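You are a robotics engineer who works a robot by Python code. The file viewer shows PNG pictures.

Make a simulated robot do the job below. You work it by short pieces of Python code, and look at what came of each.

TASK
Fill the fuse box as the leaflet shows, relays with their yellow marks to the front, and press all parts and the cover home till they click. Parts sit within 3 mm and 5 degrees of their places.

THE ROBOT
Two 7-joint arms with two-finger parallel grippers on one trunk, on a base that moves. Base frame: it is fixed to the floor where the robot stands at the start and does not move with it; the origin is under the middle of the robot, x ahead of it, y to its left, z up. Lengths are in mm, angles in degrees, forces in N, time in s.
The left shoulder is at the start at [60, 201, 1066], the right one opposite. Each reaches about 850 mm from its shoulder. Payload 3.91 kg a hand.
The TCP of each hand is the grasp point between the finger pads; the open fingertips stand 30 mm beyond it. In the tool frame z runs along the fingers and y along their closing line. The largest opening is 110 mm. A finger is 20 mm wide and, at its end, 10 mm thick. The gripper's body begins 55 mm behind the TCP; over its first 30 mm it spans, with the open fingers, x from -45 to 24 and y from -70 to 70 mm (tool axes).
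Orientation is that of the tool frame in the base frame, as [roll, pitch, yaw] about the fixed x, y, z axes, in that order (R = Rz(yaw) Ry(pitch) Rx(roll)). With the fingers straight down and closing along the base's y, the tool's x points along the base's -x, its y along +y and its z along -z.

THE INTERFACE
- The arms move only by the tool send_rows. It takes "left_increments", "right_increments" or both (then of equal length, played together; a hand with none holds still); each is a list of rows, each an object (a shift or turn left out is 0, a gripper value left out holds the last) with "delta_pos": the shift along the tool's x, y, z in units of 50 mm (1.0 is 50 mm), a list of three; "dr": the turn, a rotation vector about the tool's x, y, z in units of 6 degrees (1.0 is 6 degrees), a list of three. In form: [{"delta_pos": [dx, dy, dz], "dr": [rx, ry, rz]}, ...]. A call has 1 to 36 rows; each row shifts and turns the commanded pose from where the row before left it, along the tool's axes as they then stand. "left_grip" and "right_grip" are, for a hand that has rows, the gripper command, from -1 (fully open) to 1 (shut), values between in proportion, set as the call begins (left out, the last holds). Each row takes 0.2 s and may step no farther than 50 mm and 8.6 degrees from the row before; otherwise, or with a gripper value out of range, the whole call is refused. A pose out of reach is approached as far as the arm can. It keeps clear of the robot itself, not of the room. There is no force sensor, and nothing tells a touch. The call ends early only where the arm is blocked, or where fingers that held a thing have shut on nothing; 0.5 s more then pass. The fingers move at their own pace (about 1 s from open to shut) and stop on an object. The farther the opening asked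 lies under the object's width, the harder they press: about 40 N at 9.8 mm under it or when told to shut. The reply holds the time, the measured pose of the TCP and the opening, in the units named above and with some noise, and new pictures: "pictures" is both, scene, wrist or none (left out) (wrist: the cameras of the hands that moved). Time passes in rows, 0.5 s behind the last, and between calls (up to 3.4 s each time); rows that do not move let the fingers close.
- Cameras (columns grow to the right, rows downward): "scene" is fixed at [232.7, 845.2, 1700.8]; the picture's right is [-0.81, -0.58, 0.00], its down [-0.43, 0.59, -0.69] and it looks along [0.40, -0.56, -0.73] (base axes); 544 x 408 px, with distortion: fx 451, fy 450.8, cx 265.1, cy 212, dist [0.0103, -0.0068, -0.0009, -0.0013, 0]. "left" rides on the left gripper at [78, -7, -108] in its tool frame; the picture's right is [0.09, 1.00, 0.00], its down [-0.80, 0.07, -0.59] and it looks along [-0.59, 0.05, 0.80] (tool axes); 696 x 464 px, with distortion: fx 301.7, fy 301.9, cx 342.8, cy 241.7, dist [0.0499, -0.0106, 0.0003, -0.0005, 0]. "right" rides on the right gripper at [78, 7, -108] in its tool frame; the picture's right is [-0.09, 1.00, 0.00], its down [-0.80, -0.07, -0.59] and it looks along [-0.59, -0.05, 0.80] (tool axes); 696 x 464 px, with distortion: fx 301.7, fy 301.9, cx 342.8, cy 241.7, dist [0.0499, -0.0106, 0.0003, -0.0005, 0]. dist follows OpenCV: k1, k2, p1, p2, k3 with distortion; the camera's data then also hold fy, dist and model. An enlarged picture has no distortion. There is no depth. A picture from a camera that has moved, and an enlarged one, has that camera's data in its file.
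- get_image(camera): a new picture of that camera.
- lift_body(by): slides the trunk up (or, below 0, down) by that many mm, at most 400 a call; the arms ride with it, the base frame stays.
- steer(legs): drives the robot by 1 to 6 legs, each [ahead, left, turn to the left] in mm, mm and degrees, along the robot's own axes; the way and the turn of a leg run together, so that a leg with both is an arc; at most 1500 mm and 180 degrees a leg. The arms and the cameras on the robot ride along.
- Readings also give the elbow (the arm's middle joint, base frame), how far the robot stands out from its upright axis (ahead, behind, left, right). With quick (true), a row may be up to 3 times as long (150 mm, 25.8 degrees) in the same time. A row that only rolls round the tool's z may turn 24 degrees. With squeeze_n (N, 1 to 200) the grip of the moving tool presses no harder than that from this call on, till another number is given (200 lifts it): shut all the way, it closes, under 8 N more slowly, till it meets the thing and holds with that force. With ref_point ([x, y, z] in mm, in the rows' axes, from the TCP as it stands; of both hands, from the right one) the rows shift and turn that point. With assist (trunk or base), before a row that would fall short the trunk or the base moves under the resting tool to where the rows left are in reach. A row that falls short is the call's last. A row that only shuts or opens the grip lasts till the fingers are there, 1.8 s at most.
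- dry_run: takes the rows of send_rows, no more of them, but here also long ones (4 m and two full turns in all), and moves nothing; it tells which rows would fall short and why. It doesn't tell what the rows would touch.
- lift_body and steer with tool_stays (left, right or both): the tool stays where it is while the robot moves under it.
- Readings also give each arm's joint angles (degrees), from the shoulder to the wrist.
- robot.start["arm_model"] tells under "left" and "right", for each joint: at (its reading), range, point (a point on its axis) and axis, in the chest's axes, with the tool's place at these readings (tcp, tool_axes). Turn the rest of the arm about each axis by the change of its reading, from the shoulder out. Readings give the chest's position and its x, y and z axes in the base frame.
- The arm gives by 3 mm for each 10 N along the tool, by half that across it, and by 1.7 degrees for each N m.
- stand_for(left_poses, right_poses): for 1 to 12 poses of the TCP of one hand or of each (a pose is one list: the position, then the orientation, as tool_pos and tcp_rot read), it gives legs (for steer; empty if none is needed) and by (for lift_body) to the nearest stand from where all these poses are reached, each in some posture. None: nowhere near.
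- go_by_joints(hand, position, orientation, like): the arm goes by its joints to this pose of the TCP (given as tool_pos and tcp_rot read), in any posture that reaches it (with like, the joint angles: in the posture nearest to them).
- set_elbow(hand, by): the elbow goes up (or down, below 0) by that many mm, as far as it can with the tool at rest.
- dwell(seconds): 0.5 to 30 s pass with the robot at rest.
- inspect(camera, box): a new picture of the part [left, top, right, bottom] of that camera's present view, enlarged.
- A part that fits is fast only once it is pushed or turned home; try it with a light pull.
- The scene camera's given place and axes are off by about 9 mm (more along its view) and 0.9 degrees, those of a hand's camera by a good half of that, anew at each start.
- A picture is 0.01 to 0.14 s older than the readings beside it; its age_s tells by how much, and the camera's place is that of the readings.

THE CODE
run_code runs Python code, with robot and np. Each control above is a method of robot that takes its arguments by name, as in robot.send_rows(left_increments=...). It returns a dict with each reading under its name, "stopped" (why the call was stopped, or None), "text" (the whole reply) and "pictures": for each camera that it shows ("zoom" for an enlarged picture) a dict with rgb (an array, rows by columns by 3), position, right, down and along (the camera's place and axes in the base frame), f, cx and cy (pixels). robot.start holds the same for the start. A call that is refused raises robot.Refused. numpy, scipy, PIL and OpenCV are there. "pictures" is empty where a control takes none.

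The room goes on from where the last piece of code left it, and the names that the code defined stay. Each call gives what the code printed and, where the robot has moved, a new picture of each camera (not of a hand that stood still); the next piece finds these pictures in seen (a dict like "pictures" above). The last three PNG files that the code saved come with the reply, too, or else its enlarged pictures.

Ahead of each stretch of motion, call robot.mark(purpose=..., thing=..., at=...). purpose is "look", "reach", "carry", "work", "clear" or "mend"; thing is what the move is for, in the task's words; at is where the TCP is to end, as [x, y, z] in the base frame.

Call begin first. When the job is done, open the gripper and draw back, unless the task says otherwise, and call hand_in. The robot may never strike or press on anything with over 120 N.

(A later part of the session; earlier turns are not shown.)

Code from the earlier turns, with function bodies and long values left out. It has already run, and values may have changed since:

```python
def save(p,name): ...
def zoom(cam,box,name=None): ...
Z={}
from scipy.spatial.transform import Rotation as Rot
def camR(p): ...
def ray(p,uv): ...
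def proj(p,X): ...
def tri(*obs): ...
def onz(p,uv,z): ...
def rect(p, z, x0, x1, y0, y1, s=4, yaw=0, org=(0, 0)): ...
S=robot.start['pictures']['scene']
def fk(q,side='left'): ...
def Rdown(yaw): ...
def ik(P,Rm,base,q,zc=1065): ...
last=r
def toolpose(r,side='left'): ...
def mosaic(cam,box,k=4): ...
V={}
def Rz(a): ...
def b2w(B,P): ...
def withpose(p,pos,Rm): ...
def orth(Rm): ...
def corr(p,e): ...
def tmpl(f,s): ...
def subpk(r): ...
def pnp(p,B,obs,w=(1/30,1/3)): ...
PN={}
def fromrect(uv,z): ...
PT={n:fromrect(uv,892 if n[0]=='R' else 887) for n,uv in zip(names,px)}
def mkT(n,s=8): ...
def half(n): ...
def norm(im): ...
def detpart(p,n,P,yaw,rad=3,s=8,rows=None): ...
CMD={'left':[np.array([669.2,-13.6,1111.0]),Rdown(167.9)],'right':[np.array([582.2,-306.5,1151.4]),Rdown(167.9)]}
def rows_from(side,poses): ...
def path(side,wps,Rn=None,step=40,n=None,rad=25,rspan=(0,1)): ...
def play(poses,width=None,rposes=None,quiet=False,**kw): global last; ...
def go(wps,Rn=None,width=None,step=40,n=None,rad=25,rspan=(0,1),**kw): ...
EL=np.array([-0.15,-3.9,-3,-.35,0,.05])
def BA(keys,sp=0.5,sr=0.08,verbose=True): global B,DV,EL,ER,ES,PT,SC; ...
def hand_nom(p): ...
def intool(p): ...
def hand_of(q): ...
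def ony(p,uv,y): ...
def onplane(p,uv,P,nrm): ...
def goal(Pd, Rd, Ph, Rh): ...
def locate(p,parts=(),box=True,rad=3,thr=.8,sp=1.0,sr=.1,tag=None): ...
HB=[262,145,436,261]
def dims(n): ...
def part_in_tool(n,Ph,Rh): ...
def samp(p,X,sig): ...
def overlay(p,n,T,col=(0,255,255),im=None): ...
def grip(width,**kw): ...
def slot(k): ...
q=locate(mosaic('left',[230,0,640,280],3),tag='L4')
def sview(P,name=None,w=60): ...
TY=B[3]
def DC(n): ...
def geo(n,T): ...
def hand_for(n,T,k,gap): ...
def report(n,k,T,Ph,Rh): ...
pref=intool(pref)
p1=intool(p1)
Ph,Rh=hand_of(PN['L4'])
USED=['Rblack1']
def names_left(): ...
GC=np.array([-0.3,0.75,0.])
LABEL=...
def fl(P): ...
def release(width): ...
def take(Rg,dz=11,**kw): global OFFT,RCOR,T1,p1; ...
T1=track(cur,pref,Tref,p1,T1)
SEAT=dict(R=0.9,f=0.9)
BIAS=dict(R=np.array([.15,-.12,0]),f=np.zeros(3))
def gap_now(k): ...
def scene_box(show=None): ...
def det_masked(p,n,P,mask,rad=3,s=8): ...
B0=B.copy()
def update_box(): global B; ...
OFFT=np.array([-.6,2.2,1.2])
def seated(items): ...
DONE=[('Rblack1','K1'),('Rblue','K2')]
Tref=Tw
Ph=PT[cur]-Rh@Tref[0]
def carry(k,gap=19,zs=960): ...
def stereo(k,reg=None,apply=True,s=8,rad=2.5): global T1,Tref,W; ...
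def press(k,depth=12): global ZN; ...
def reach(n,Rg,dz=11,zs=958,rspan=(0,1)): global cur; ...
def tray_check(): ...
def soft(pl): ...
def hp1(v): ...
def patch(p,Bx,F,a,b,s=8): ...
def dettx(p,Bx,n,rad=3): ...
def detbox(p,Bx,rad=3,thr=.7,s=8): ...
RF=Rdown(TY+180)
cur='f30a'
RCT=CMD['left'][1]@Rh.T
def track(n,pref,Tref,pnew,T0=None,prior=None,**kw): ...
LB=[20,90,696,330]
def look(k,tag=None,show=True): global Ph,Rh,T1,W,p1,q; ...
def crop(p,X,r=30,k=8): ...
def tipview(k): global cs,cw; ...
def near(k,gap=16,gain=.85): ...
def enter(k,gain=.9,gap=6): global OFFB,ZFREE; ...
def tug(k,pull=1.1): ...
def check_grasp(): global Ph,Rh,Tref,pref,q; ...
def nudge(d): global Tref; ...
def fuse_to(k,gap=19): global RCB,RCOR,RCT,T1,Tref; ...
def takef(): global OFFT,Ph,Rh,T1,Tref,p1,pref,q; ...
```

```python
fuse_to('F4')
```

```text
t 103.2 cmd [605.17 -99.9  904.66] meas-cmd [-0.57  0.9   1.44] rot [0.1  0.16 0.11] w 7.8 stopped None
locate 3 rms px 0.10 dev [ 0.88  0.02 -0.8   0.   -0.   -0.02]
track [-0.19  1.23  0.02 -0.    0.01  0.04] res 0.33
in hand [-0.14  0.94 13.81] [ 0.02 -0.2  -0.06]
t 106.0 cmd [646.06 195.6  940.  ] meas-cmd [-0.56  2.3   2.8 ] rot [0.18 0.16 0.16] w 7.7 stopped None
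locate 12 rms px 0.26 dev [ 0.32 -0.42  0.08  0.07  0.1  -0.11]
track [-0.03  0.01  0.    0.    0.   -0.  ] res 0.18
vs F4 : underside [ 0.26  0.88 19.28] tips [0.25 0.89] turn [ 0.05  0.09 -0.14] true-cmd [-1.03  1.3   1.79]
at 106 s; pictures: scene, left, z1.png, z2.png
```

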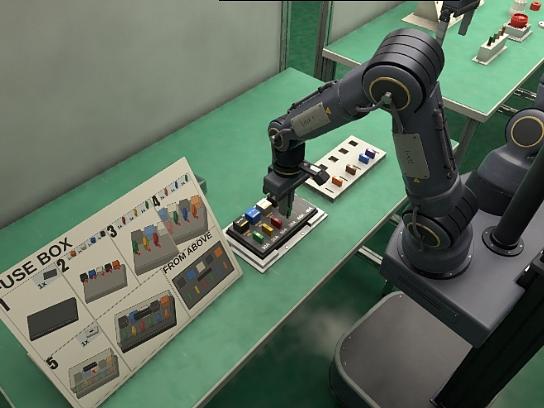

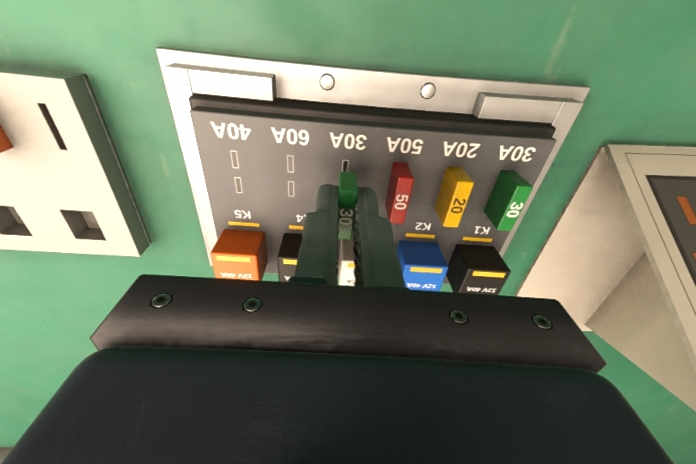

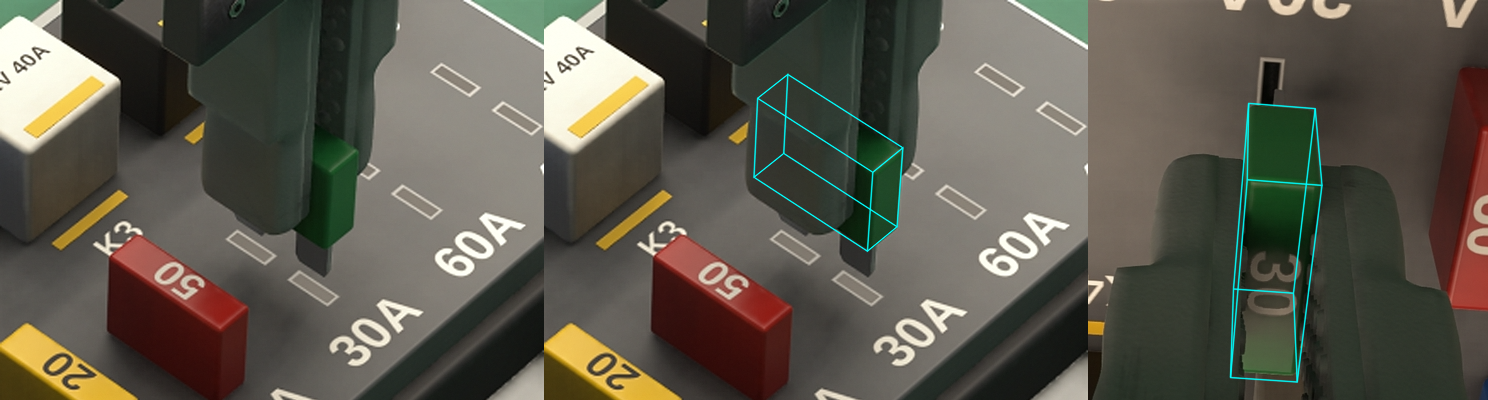

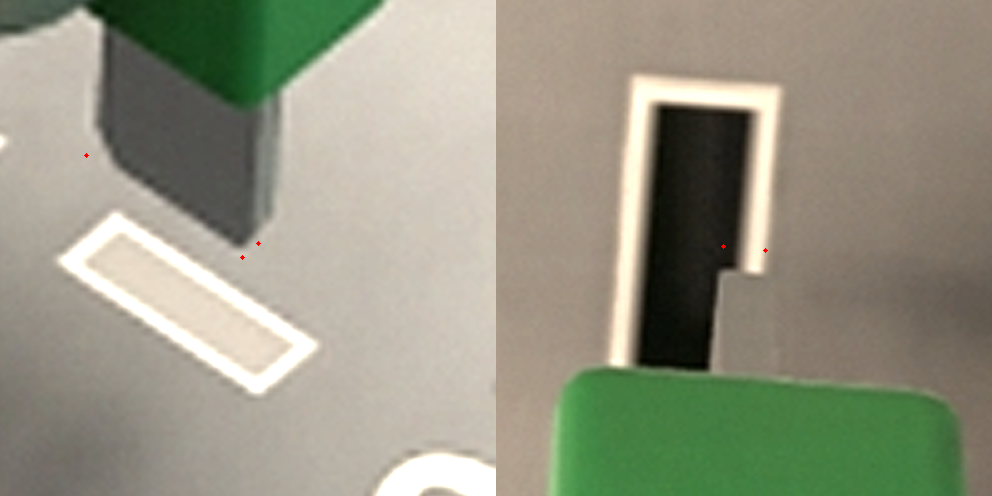

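```python
SEAT['f']=0.1
enter('F4',gain=.72);press('F4',depth=11.5);tug('F4')
```

```text
t 107.4 cmd [645.91 194.93 926.72] meas-cmd [-1.01  1.47  3.18] rot [0.21 0.11 0.08] w 7.7 stopped None
locate 13 rms px 0.27 dev [-1.48  0.54 -0.02  0.04  0.07 -0.09]
track [-0.02  0.    0.    0.    0.   -0.  ] res 0.18
vs F4 : underside [-0.05 -0.06  6.7 ] tips [-0.04 -0.04] turn [ 0.12 -0.02 -0.08] true-cmd [-1.35  1.04  2.48]
t 108.4 cmd [645.91 194.93 909.32] meas-cmd [-0.51  0.07 12.98] rot [ 0.4  -0.01  0.18] w 7.7 stopped None
locate 13 rms px 0.29 dev [ 0.26 -0.26 -0.35  0.01  0.01 -0.08]
track [-0.03  0.    0.    0.    0.   -0.  ] res 0.16
vs F4 : underside [ 0.21 -0.13 -0.06] tips [ 0.25 -0.05] turn [ 0.43 -0.17 -0.  ] true-cmd [-1.21  0.76 13.12]
press N about 38
t 109.3 cmd [645.91 194.93 921.75] meas-cmd [-0.31  0.37  0.65] rot [0.32 0.2  0.08] w 7.7 stopped None
locate 13 rms px 0.30 dev [-1.01 -0.65 -0.35  0.03  0.07 -0.03]
track [-0.03 -0.    0.   -0.    0.   -0.  ] res 0.17
vs F4 : underside [ 0.22 -0.09  0.05] tips [ 0.22 -0.07] turn [ 0.13 -0.02  0.03] true-cmd [-1.09  0.98  0.81]
pull N about 3
at 109 s; pictures: scene, left, z1.png
```

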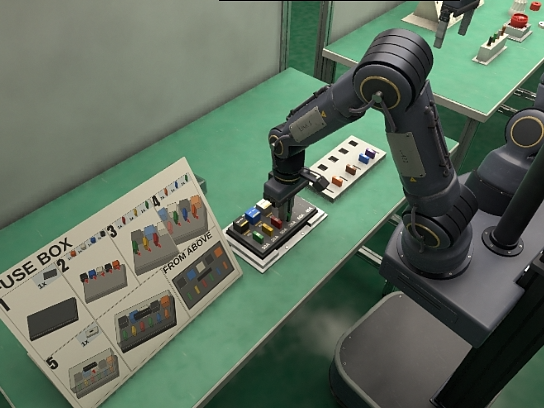

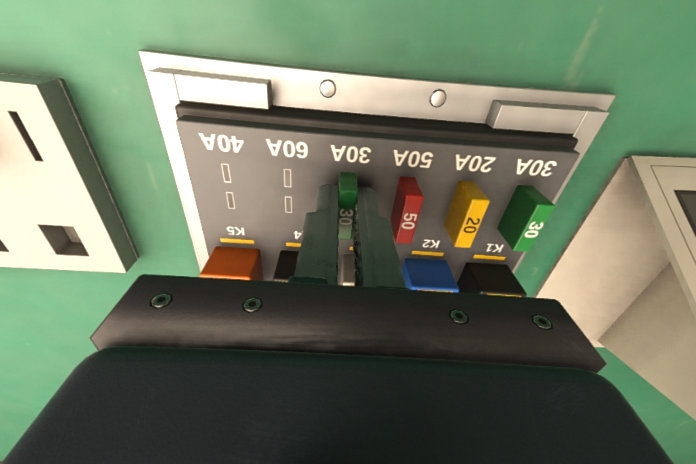

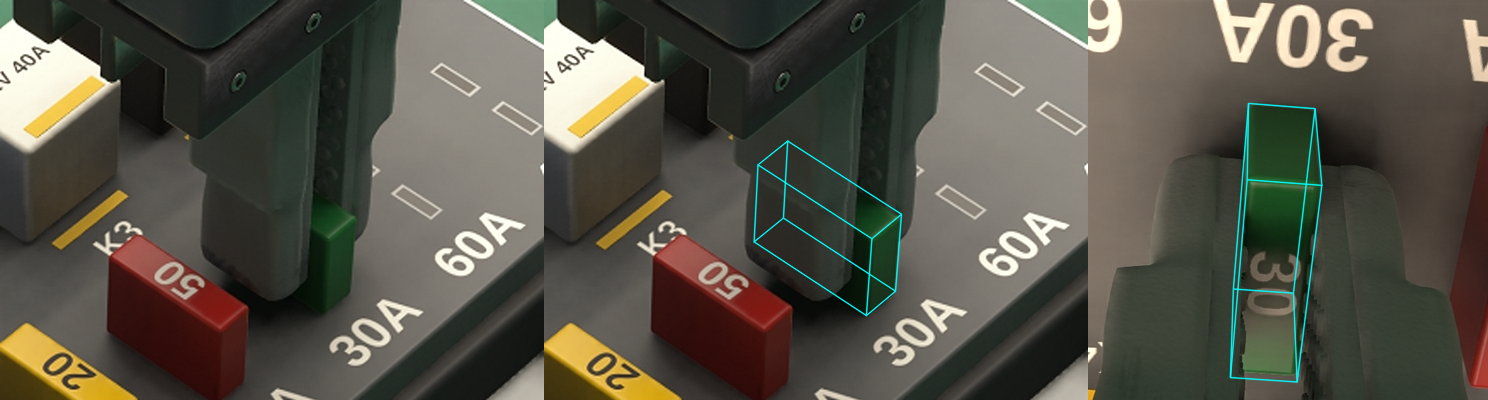

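```python
RCOR=RCT
release(21);reach('f60',RF,dz=14,zs=966);save(seated(DONE[5:]),'z2.png')
```

```text
t 110.1 cmd [645.91 194.93 921.75] meas-cmd [-0.11 -0.53  2.05] rot [0.32 0.2  0.08] w 20.5 stopped None
t 113.1 cmd [ 601.79 -131.92  904.43] meas-cmd [-0.19  0.42  2.07] rot [0.3  0.19 0.07] w 20.5 stopped None
locate 3 rms px 0.09 dev [-0.04 -0.86 -1.16  0.02  0.02 -0.11]
['f40', 'f70', 'f100'] part in tool [-0.24  0.22 14.17] hand [179.91  -0.08 174.09] true-cmd [-1.83  0.84  1.49]
box moved [-0.5  -0.41  0.    0.03] 18
F1 f30a apparent offset [0.21 0.17] height 0.03 score 0.90
F2 f20 apparent offset [0.03 0.52] height -0.36 score 0.94
F3 f50 apparent offset [ 0.09 -0.09] height 0.13 score 0.92
F4 f30b apparent offset [0.2 0.1] height 0.07 score 0.88
at 113 s; pictures: scene, left, z1.png, z2.png
```

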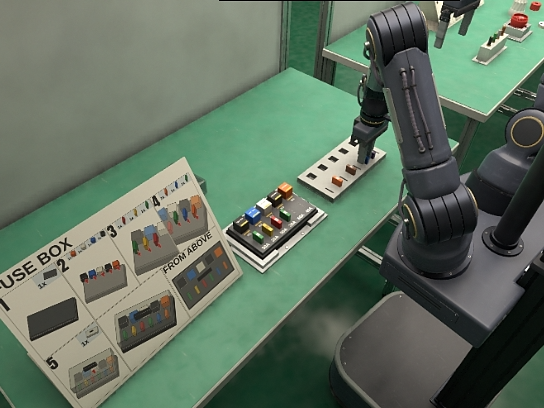

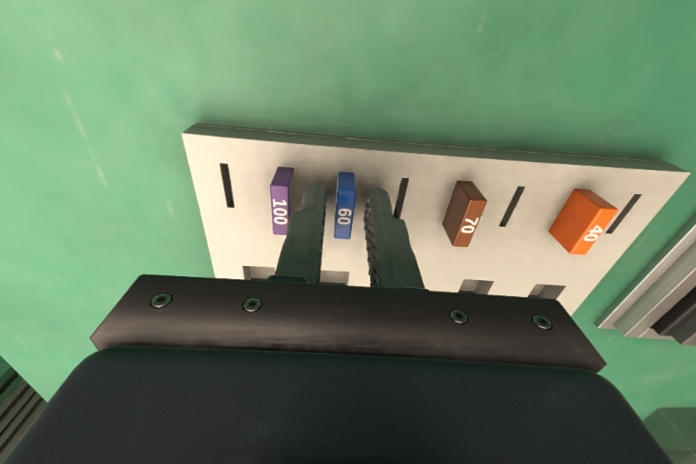

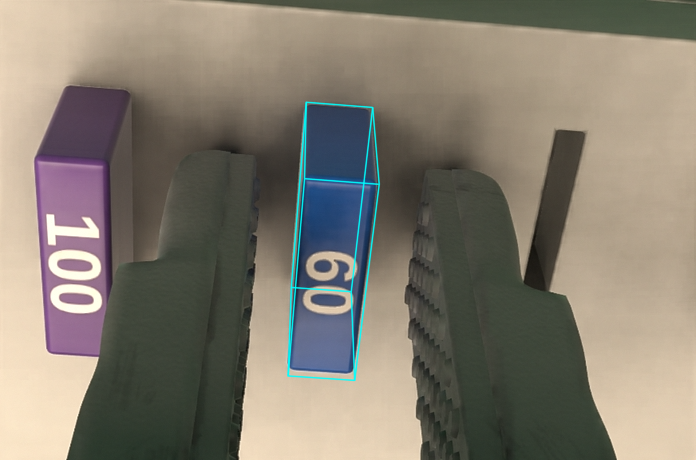

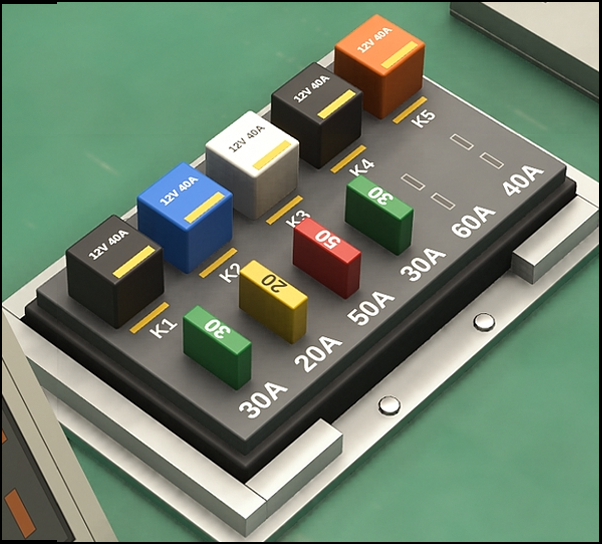

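```python
fuse_to('F5')
```

```text
t 113.7 cmd [ 601.69 -132.3   904.33] meas-cmd [-0.89  0.4   2.67] rot [0.36 0.23 0.11] w 8.0 stopped None
locate 3 rms px 0.09 dev [ 0.68  0.13 -0.36  0.    0.02 -0.1 ]
track [-0.03  0.83  0.01  0.    0.01  0.01] res 0.32
in hand [ 0.12  0.97 13.41] [ 0.15 -0.17  0.06]
t 116.6 cmd [642.78 163.2  939.41] meas-cmd [-1.58  1.1   2.79] rot [0.35 0.26 0.02] w 7.7 stopped None
locate 13 rms px 0.25 dev [ 0.19  0.09 -1.46  0.01  0.11 -0.06]
track [-0.02  0.03  0.    0.    0.   -0.  ] res 0.21
vs F5 : underside [-0.89  0.66 18.86] tips [-0.88  0.68] turn [ 0.1  -0.04 -0.01] true-cmd [-2.02  1.72  1.56]
at 117 s; pictures: scene, left, z1.png, z2.png
```

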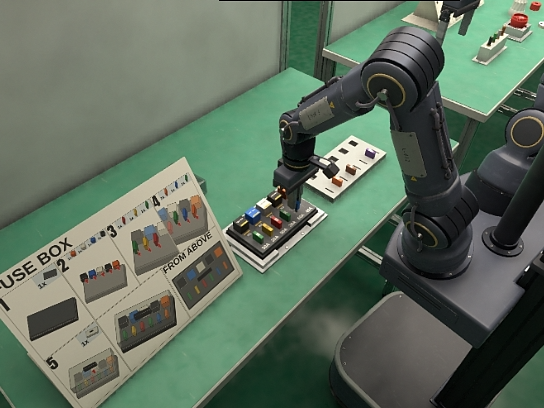

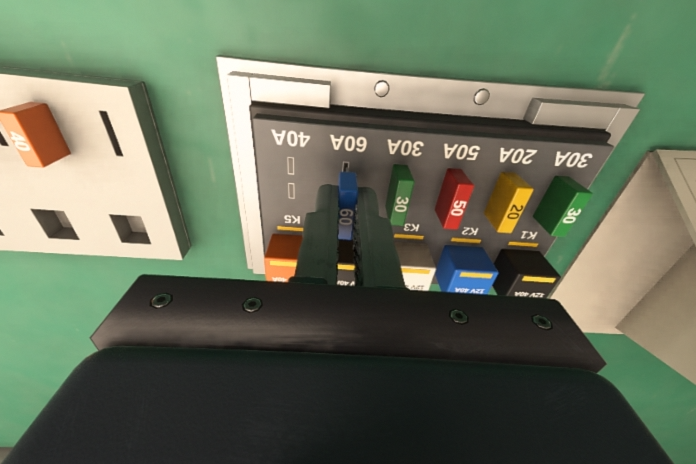

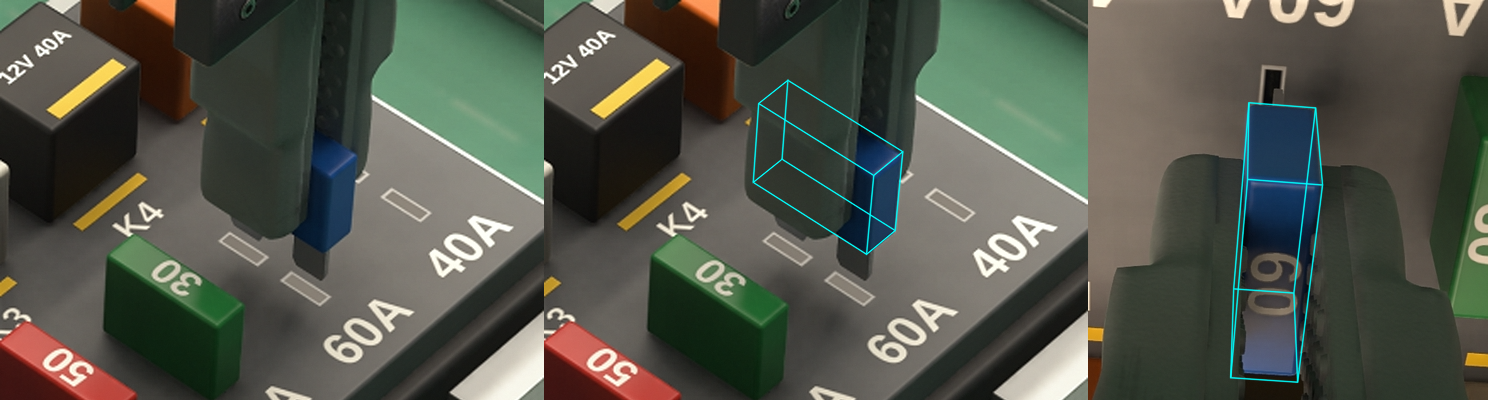

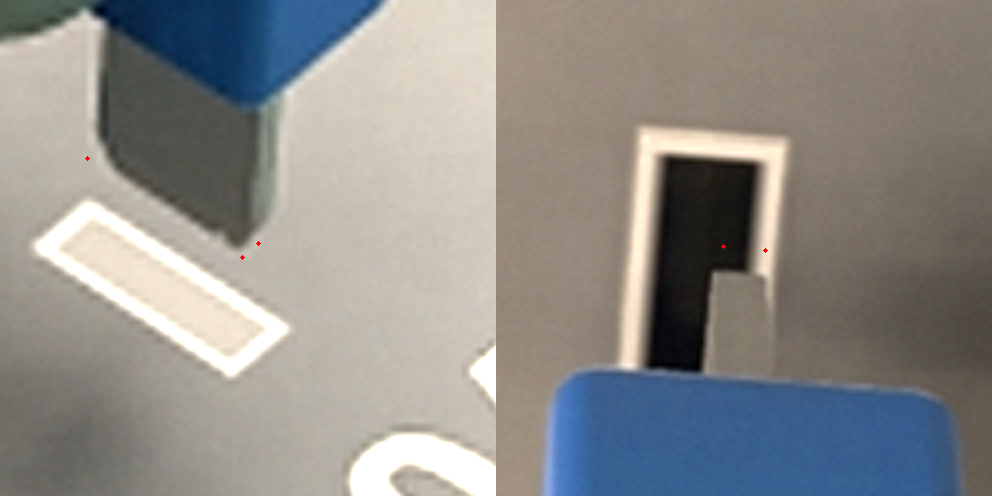

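```python
BIAS['f']=np.array([.25,.15,0])
enter('F5',gain=.85);press('F5',depth=11.5);tug('F5');BIAS['f']=np.array([.2,-.05,0])
```

```text
t 118.0 cmd [643.73 162.72 926.54] meas-cmd [-1.03  1.08  4.56] rot [0.2  0.15 0.22] w 7.7 stopped None
locate 13 rms px 0.25 dev [ 0.84  0.08 -0.96 -0.02  0.08 -0.11]
track [-0.02  0.02  0.   -0.    0.   -0.  ] res 0.24
vs F5 : underside [0.34 0.08 6.79] tips [0.37 0.07] turn [-0.07 -0.17  0.02] true-cmd [-1.86  1.62  2.36]
t 118.9 cmd [643.73 162.72 909.15] meas-cmd [-2.53  1.08 13.75] rot [ 0.08 -0.04  0.12] w 7.7 stopped None
locate 13 rms px 0.27 dev [-0.95 -0.65 -1.04  0.04  0.07 -0.05]
track [-0.03 -0.    0.   -0.    0.   -0.  ] res 0.25
vs F5 : underside [ 0.28 -0.04 -0.06] tips [ 0.36 -0.04] turn [-0.02 -0.4  -0.03] true-cmd [-2.09  1.52 12.91]
press N about 38
t 119.6 cmd [643.73 162.72 921.59] meas-cmd [-2.33  1.18  1.41] rot [-0.09  0.28  0.22] w 7.7 stopped None
locate 13 rms px 0.27 dev [-0.26 -1.04 -0.51  0.03  0.05 -0.17]
track [-0.03 -0.    0.   -0.    0.   -0.  ] res 0.25
vs F5 : underside [ 0.32 -0.02  0.01] tips [ 0.33 -0.06] turn [-0.18 -0.06 -0.  ] true-cmd [-1.83  1.6   0.53]
pull N about 3
at 120 s; pictures: scene, left, z1.png
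```

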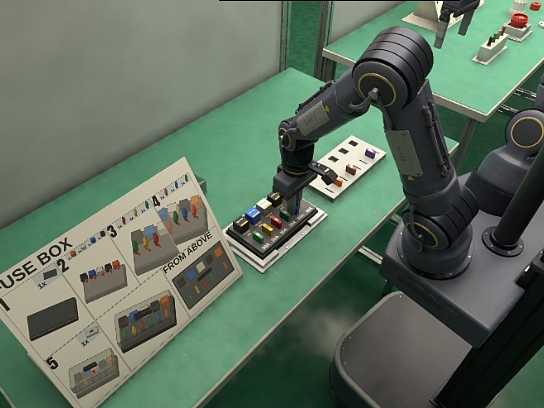

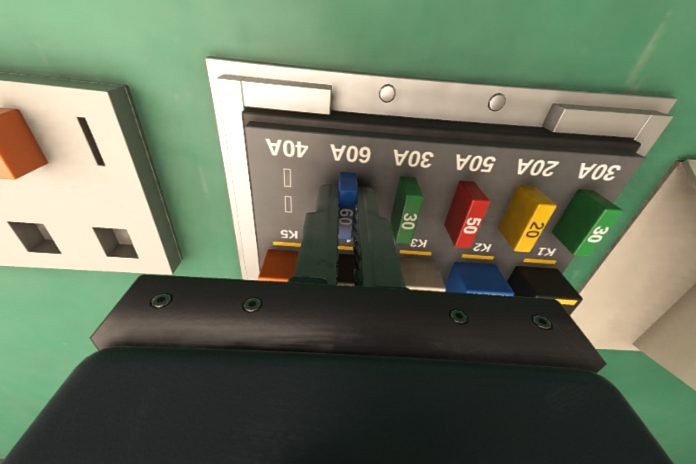

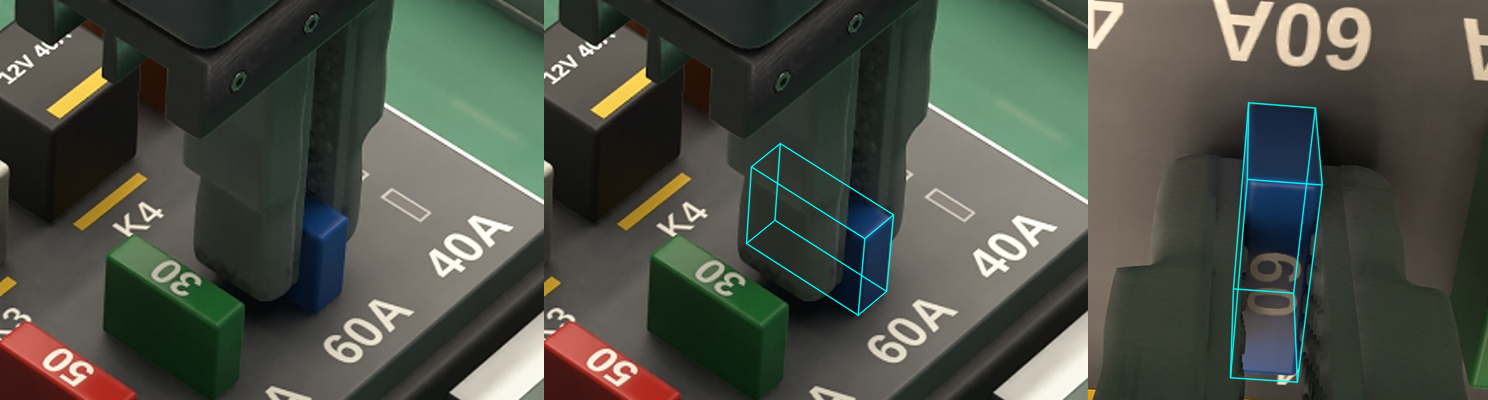

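```python
RCOR=RCT
release(21);reach('f40',RF,dz=14,zs=966);save(seated(DONE[5:]),'z2.png')
```

```text
t 120.4 cmd [643.73 162.72 921.59] meas-cmd [0.67 0.68 2.21] rot [0.02 0.37 0.22] w 20.9 stopped None
t 123.0 cmd [615.01  -5.5  904.28] meas-cmd [0.19 1.   0.52] rot [-0.09  0.42  0.34] w 20.9 stopped None
locate 8 rms px 0.26 dev [ 0.46 -0.39 -0.28 -0.01  0.09 -0.1 ]
['K4y', 'K5y', 'F6b', 'F6f', 'A6', 'N4', 'N5', 'f70'] part in tool [ 0.23  0.06 13.02] hand [-179.81   -0.13  174.12] true-cmd [-1.28  1.21  0.41]
box moved [-0.06 -0.45  0.    0.06] 16
F1 f30a apparent offset [0.21 0.18] height 0.03 score 0.90
F2 f20 apparent offset [0.06 0.52] height -0.34 score 0.93
F3 f50 apparent offset [ 0.11 -0.08] height 0.14 score 0.92
F4 f30b apparent offset [0.21 0.2 ] height 0.01 score 0.87
F5 f60 apparent offset [0.42 0.28] height 0.10 score 0.86
at 123 s; pictures: scene, left, z1.png, z2.png
```

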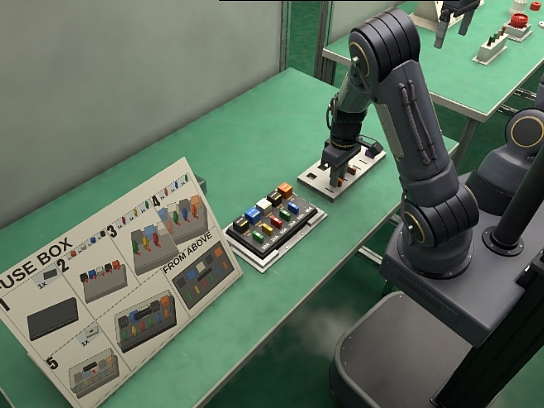

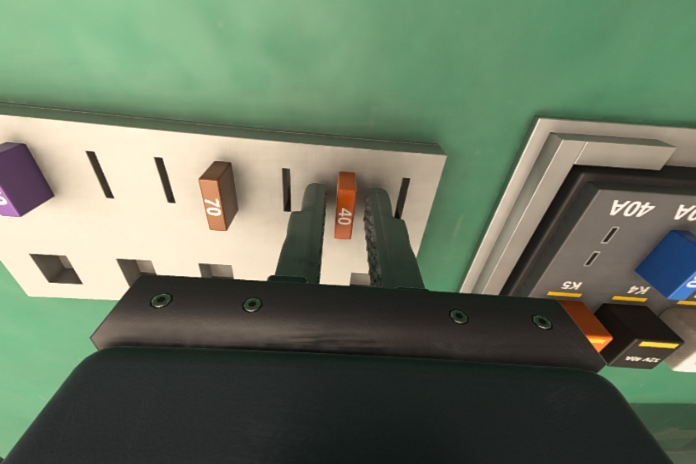

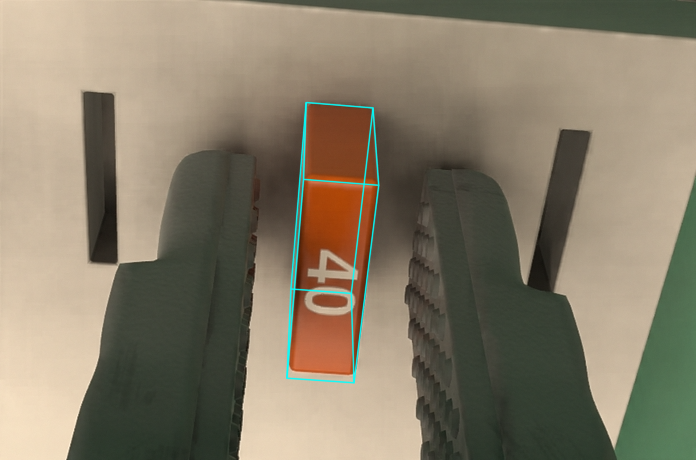

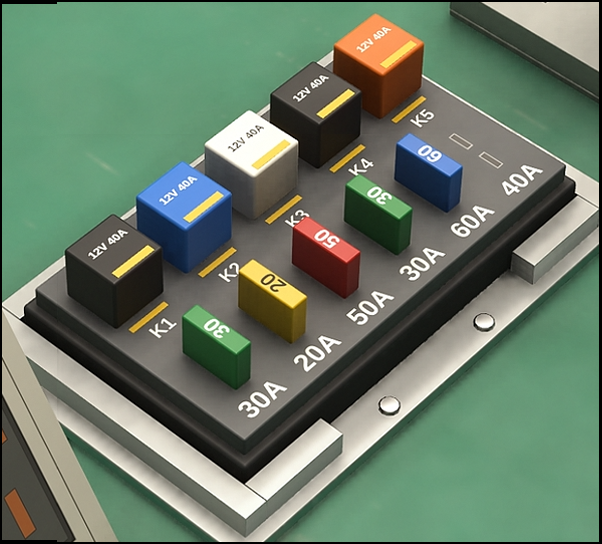

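```python
fuse_to('F6')
```

```text
t 123.7 cmd [614.57  -6.01 904.87] meas-cmd [-1.57  0.11  1.13] rot [ 0.25 -0.04  0.3 ] w 7.8 stopped None
locate 8 rms px 0.32 dev [-0.68 -0.62 -1.14 -0.03  0.12 -0.  ]
track [-0.14  0.04  0.02  0.    0.01  0.01] res 0.40
in hand [-0.49  0.68 13.55] [0.23 0.25 0.03]
t 125.7 cmd [639.86 130.98 939.65] meas-cmd [-1.86  0.62  1.55] rot [ 0.27  0.45 -0.02] w 7.7 stopped None
locate 11 rms px 0.27 dev [-1.6  -0.74  0.28  0.02  0.02 -0.11]
track [-0.02  0.    0.   -0.    0.   -0.  ] res 0.14
vs F6 : underside [-0.35 -0.76 18.44] tips [-0.37 -0.75] turn [ 0.07  0.07 -0.08] true-cmd [-2.16  0.75  1.04]
at 126 s; pictures: scene, left, z1.png, z2.png
```

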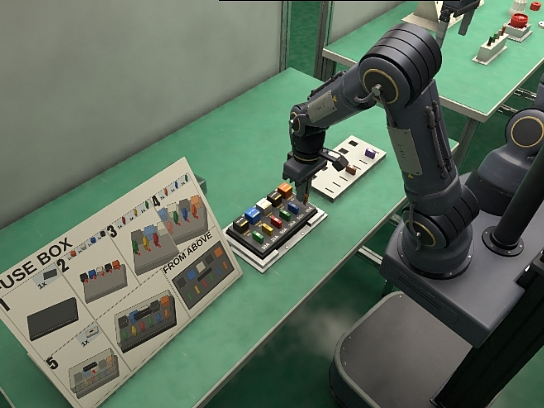

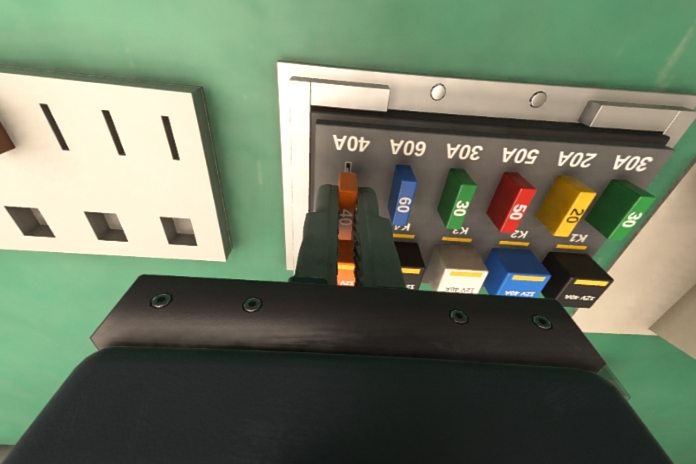

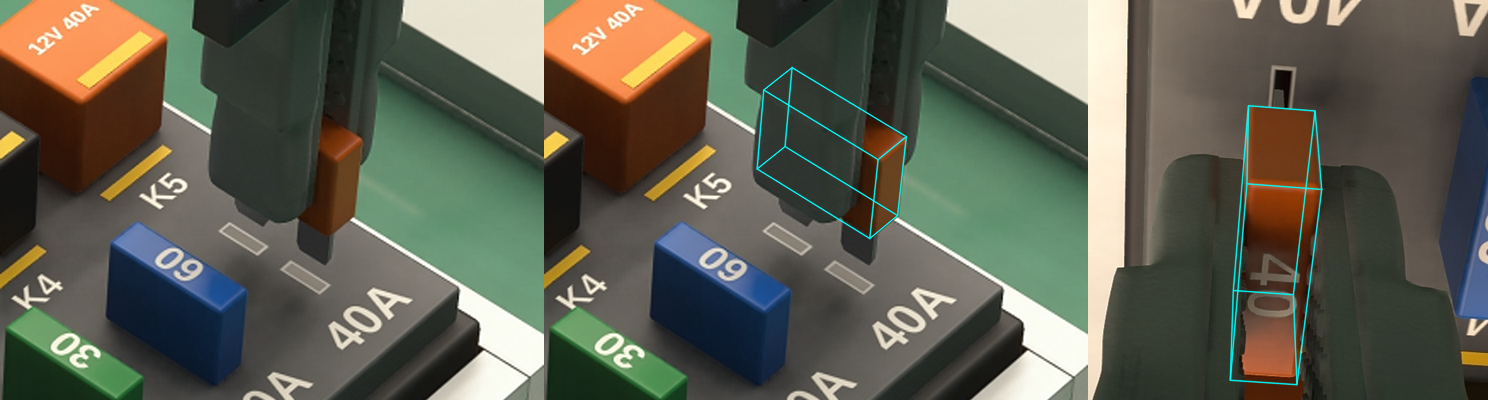

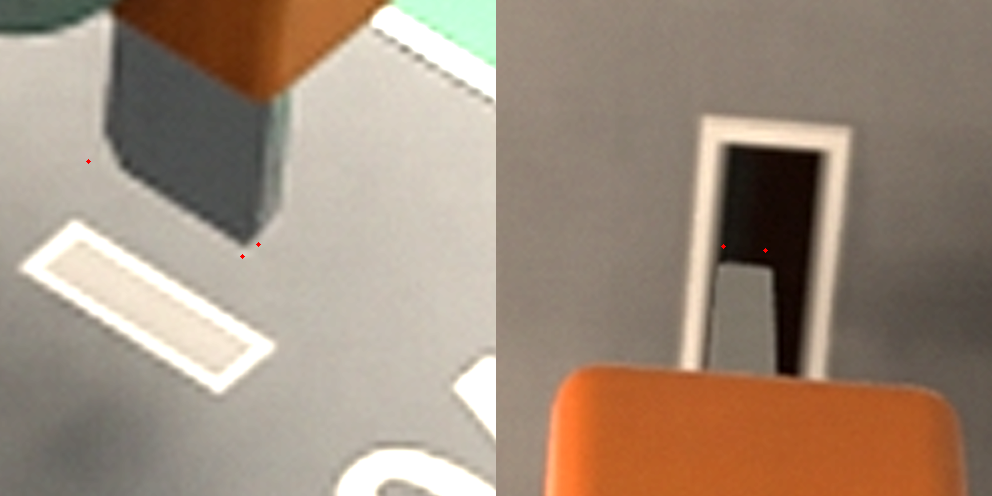

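```python
BIAS['f']=np.array([.4,.05,0])
enter('F6',gain=.9);press('F6',depth=11.5);tug('F6',pull=1.0)
```

```text
t 127.2 cmd [640.58 131.68 927.21] meas-cmd [-0.28  0.52  3.39] rot [0.18 0.1  0.03] w 7.7 stopped None
locate 10 rms px 0.29 dev [-0.54 -0.6  -0.24 -0.02  0.07 -0.06]
track [-0.01  0.    0.   -0.    0.    0.  ] res 0.16
vs F6 : underside [0.68 0.13 7.02] tips [0.71 0.1 ] turn [-0.15 -0.15  0.03] true-cmd [-1.88  0.98  2.06]
t 128.1 cmd [640.58 131.68 909.81] meas-cmd [-1.28  1.22 12.69] rot [ 0.29  0.19 -0.07] w 7.7 stopped None
locate 9 rms px 0.24 dev [-0.64 -0.46 -0.38 -0.01  0.15 -0.15]
track [-0.02 -0.    0.   -0.    0.   -0.  ] res 0.16
vs F6 : underside [ 0.64  0.06 -0.37] tips [0.69 0.05] turn [-0.04 -0.23  0.08] true-cmd [-1.99  0.86 12.07]
press N about 37
t 128.9 cmd [640.58 131.68 921.84] meas-cmd [-1.38  1.32  0.76] rot [-0.01  0.22  0.03] w 7.7 stopped None
locate 9 rms px 0.26 dev [-0.72 -0.92 -1.02 -0.04  0.15 -0.16]
track [-0.02 -0.01  0.   -0.    0.   -0.  ] res 0.16
vs F6 : underside [ 0.64  0.06 -0.32] tips [0.66 0.01] turn [-0.25 -0.11  0.06] true-cmd [-1.9   0.99  0.09]
pull N about 3
at 129 s; pictures: scene, left, z1.png
```

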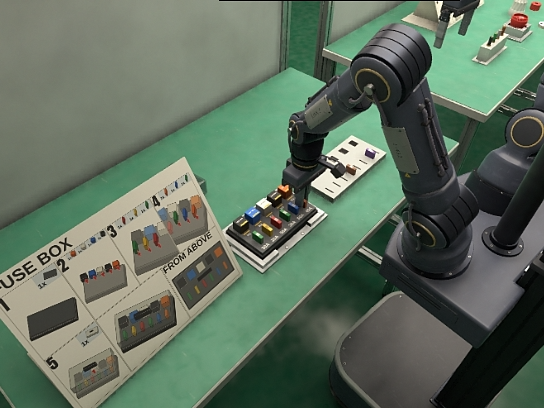

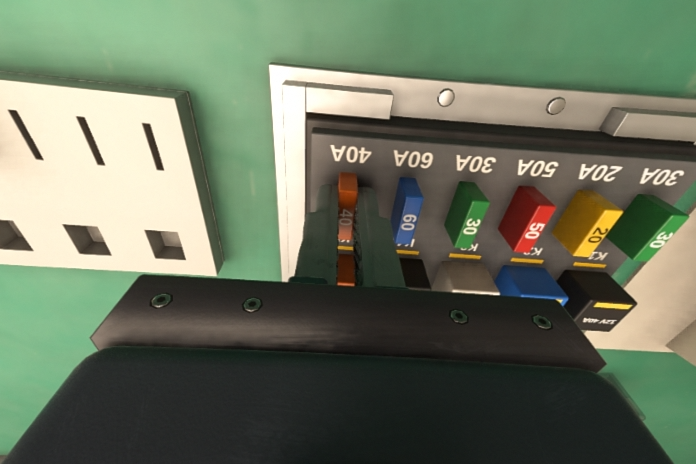

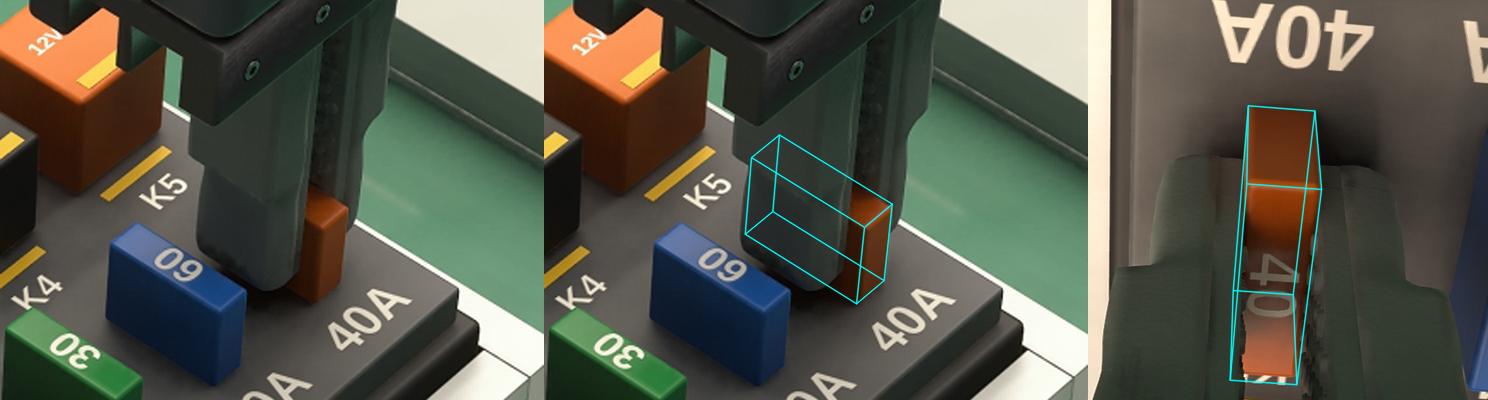

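```python
C1=withpose(Z['cover_L1'],PN['L1']['position'],camR(PN['L1']));C4=withpose(Z['cover_L4'],PN['L4']['position'],camR(PN['L4']));CK=Z['cover_K4']
def br(p,g=1.6): return np.clip(np.asarray(p['rgb'])*g,0,255).astype(np.uint8)
save(br(C1),'z1.png');save(br(C4),'z2.png');save(br(CK),'z3.png')
```

```text
at 129 s; pictures: z1.png, z2.png, z3.png
```

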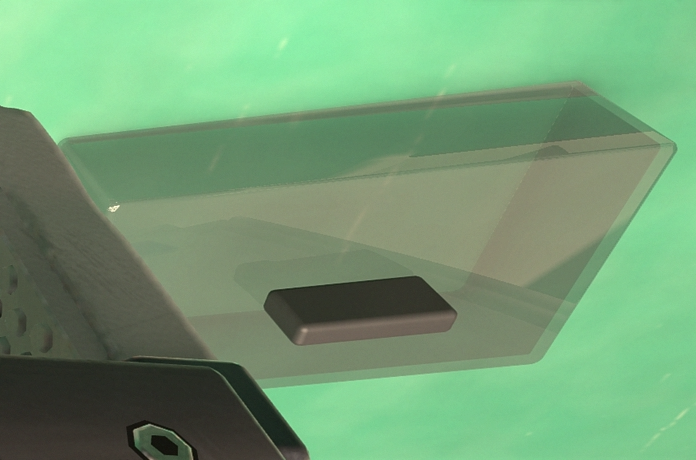

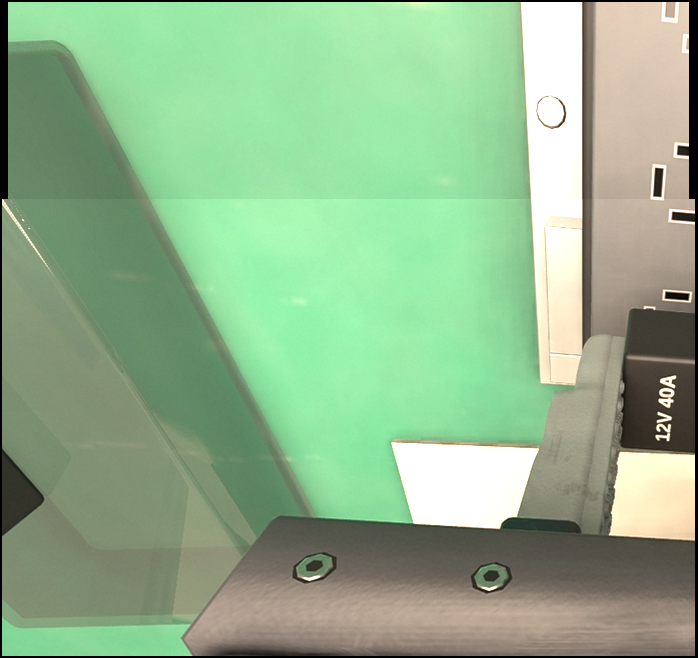

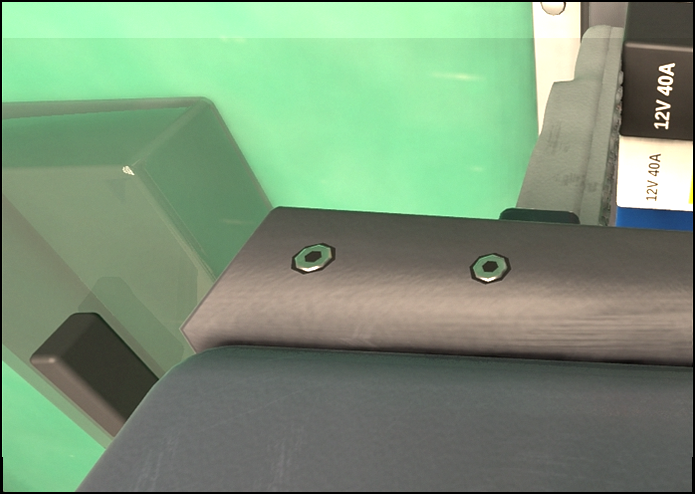

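```python
SCV=corr(Z['s_cov'],ES)
fr=tri((C1,(62,139)),(C4,(64,43)),(CK,(208,98)),(SCV,(285,281)));print('low front right',fr)
print('top front right',tri((C1,(113,208)),(CK,(128,171)),(SCV,(276,205))))
zt=fr[0][2];print('low front left',onz(C1,(579,81),zt))
hb=tri((C1,(268,293)),(CK,(97,314)));print('handle low front right',hb)
ht=tri((C1,(295,345)),(CK,(30,360)));print('handle top back right',ht)
print('handle top front right',tri((C1,(300,332)),(CK,(52,358))))
print('handle top left',onz(C1,(457,314),ht[0][2]),onz(C1,(447,331),ht[0][2]),'low left',onz(C1,(419,277),hb[0][2]))
print('top front left',onz(C1,(678,146),hb[0][2]),'top back left',onz(C1,(539,362),hb[0][2]),onz(C4,(8,622),hb[0][2]))
print('leaflet back foot',onz(C4,(391,441),zt),'front foot',onz(PN['P_f30a'],proj(PN['P_f30a'],onz(corr(S,ES),(243,275),zt))[0],zt))
o,d=ray(SCV,(151,68));F0=onz(C4,(391,441),zt);F1_=onz(corr(S,ES),(243,275),zt);nn=np.cross(F0-F1_,[0,0,1]);print('leaflet top',onplane(SCV,(151,68),F0,nn))
print(last['text'])
# box rim
s0=PN['S0']
print('rim top',[((onz(s0,uv,B0[2])-B0[:3])@Rz(B0[3])) for uv in [(77,623),(285,770),(606,495),(395,377)]])
X=onz(s0,(285,770),B0[2])
save(crop(s0,X-[0,0,12],60,5),'z1.png')
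```

```text
low front right (array([884.33, 214.7 , 849.94]), array([0.61, 0.85, 0.75, 1.31]))
top front right (array([884.29, 214.92, 896.2 ]), array([0.45, 0.27, 0.57]))
low front left [881.36 419.38 849.94]
handle low front right (array([937.6 , 288.4 , 897.92]), array([0.95, 0.95]))
handle top back right (array([946.21, 288.41, 919.62]), array([0.33, 0.33]))
handle top front right (array([941.03, 290.26, 917.43]), array([0.63, 0.63]))
handle top left [936.3  345.57 919.62] [945.77 345.56 919.62] low left [936.71 346.17 897.92]
top front left [879.16 415.74 897.92] top back left [996.43 418.13 897.92] [995.98 414.03 897.92]
leaflet back foot [832.68 356.93 849.94] front foot [639.13 369.86 849.94]
leaflet top [ 787.51  359.95 1116.39]
clock: 128.9
left_tool_pos: [639.2, 133.0, 922.6]
left_tcp_rot: [-179.7, 0.4, 174.0]
left_width: 7.7
left_joint angles: [0.4, 19.1, -5.9, 121.7, -28.2, 40.1, 21.8]
left_elbow: [457.6, 230.2, 1364.9]
right_tool_pos: [544.7, -443.0, 1153.6]
right_tcp_rot: [179.9, -0.1, 167.9]
right_width: 110.0
right_joint angles: [5.6, 4.2, 2.8, 89.0, -20.3, 86.0, -1.4]
right_elbow: [243.0, -371.0, 1378.5]
left joints allow a turn about the tool's z of: [210.0, -230.0]
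trunk travel left (down, up): [-510.0, 80.0]
robot x, y, heading: [224.2, -40.2, -12.1]
stands out: [443.0, 287.0, 376.0, 397.0]
chest position: [227.5, -39.6, 1065.0]
chest axes: [[0.9781, -0.2083, -0.0015], [0.2083, 0.9781, 0.0001], [0.0015, -0.0004, 1.0]]
rim top [array([ 54.05, 101.29,   0.  ]), array([-57.07,  99.96,   0.  ]), array([-56.6 , -98.68,   0.  ]), array([ 55.04, -93.02,   0.  ])]
at 129 s; pictures: z1.png
```

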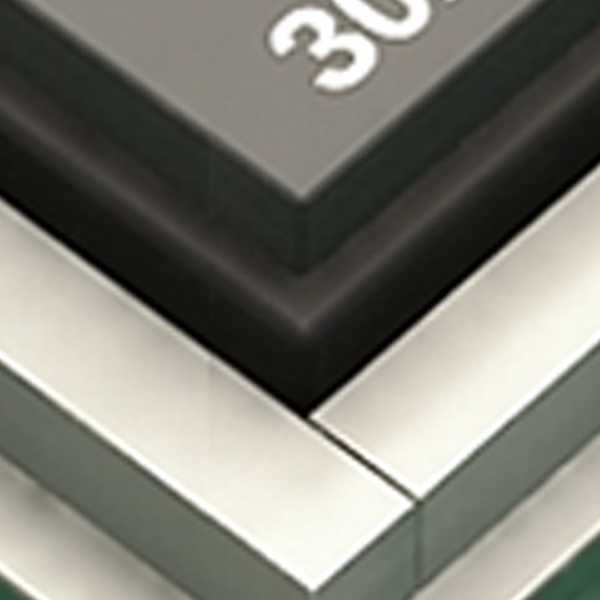

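```python
CY=0.7;CP=np.array([941.3,317,920.]);RC=Rdown(CY-90);OFF=np.array([-1.5,1.2,1.2])
c0=CMD['left'][0]
pl=path('left',[[c0[0],c0[1],1000],[930,260,990],CP+[0,0,55]-OFF,CP+[0,0,13]-OFF],RC,step=48,rspan=(.2,.8))
print(len(pl),robot.dry_run(left_increments=rows_from('left',pl))['text'])
print(robot.stand_for(left_poses=[[943,316,932,180,0,-89.3],[943,316,975,180,0,-89.3],[672,210,960,180,0,-96]])['text'])
LT=np.array([787.5,360,1116.])
def clearance(qj,chest,hd):
    _,_,pts=fk(qj);pts=pts@Rz(hd).T+chest;seg=np.concatenate([np.linspace(pts[i],pts[i+1],30) for i in range(1,6)])
    leaf=np.concatenate([np.linspace(LT,[639,370,850],40),np.linspace(LT,LT+[42,400,0],60)])
    return np.linalg.norm(seg[:,None]-leaf[None],axis=2).min()
for base,zc in (((226,-40,-12.1),1065),((226,-40,-12.1),1140),((250,-50,-12.1),1140),((250,-50,-12.1),1065)):
    for P in ([943,316,932],[943,316,975]):
        qj,err,el=ik(P,RC,base,np.array(last['left_joint angles']),zc);print(base,zc,qj,round(err,2),el,round(clearance(qj,np.r_[base[:2],zc],base[2])))
save(np.zeros((8,8,3)),'z1.png')
```

```text
22 every row is in reach
legs: [[150.0, 225.0, 0.0]]
by: -200.0
(226, -40, -12.1) 1065 [ 24.05  67.98  -0.61  14.35 -17.69  89.27  77.5 ] 0.03 [ 639.28  244.7  1140.93] 82
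(226, -40, -12.1) 1065 [ 22.9   70.33   1.42   2.   -20.1   99.06  75.58] 1.03 [ 644.5   235.31 1130.09] 93
(226, -40, -12.1) 1140 [ 26.08  72.01  -1.09  19.17 -17.16  80.16  78.15] 0.02 [ 642.94  249.16 1190.27] 89
(226, -40, -12.1) 1140 [ 24.89  69.01  -1.03  17.83 -17.23  84.68  77.96] 0.02 [ 640.    247.47 1208.9 ] 109
(250, -50, -12.1) 1140 [ 26.76  64.22  -3.2   34.57 -15.55  72.31  78.49] 0.01 [ 652.49  253.1  1231.76] 99
(250, -50, -12.1) 1140 [ 25.49  60.81  -3.33  33.81 -15.37  76.66  78.34] 0.01 [ 646.47  251.01 1251.96] 122
(250, -50, -12.1) 1065 [ 24.6   58.87  -3.29  32.03 -15.38  80.5   78.13] 0.01 [ 642.67  249.01 1188.47] 89
(250, -50, -12.1) 1065 [ 23.51  57.28  -2.94  27.65 -15.71  86.62  77.66] 0.01 [ 639.59  245.71 1198.38] 106
at 129 s; pictures: scene, z1.png
```

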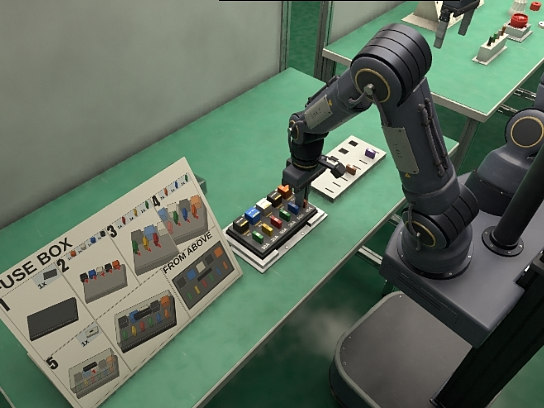

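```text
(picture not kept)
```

```python
release(21)
robot.mark(purpose='clear',thing=LABEL[cur],at=fl(Ph+[0,0,60]))
r=robot.lift_body(by=60);last=r;CMD['left'][0]=CMD['left'][0]+[0,0,60];print(r['stopped'],toolpose(r)[0]-CMD['left'][0],r['trunk travel left (down, up)'])
V['full']=locate(mosaic('left',[40,20,696,300],3),[],tag='full')
LABEL['cover']='cover';cur='cover'
robot.mark(purpose='reach',thing='cover',at=fl(CP+[0,0,13]))
pl=soft(path('left',[[860,170,990],[941,280,968]],RC,step=45,rad=60))
d=robot.dry_run(left_increments=rows_from('left',pl));print(d['text']);assert 'every row' in d['text']
r=play(pl,width=30);print(r['left_joint angles'],r['left_elbow'],r['chest position'],clearance(r['left_joint angles'],np.array(r['chest position']),-12.1))
C5=corr(mosaic('left',[130,20,620,300],3),EL);save(br(C5,1.3),'z1.png');save(seated(DONE),'z2.png')
```

```text
t 129.7 cmd [640.58 131.68 921.84] meas-cmd [-2.78  1.32  1.86] rot [-0.01  0.22 -0.07] w 20.7 stopped None
None [-2.18  1.42  1.76] [-570.0, 20.0]
locate 14 rms px 0.22 dev [-0.55 -0.93  0.57  0.01  0.1  -0.25]
every row is in reach
t 135.0 cmd [941. 280. 968.] meas-cmd [-1.8  0.1  0.3] rot [ 0.2  0.3 -0.2] w 29.8 stopped None
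[17.0, 64.2, -19.4, 29.2, -1.0, 79.5, 78.2] [638.5, 217.8, 1232.0] [226.2, -39.9, 1124.9] 137.81986258177253
box moved [-0.26 -0.28  0.   -0.13] 14
K1 Rblack1 apparent offset [ 0.17 -0.06] height 0.17 score 0.95
K2 Rblue apparent offset [ 0.05 -0.19] height 0.18 score 0.93
K3 Rwhite apparent offset [0.01 0.  ] height 0.01 score 0.92
K4 Rblack2 apparent offset [ 0.11 -0.05] height 0.11 score 0.95
K5 Rorange apparent offset [ 0.29 -0.37] height 0.48 score 0.93
F1 f30a apparent offset [0.19 0.17] height 0.02 score 0.91
F2 f20 apparent offset [0.05 0.52] height -0.35 score 0.92
F3 f50 apparent offset [ 0.12 -0.09] height 0.15 score 0.92
F4 f30b apparent offset [0.22 0.2 ] height 0.02 score 0.87
F5 f60 apparent offset [0.44 0.23] height 0.15 score 0.84
F6 f40 apparent offset [0.22 0.09] height 0.09 score 0.88
at 135 s; pictures: scene, right, left, z1.png, z2.png
```

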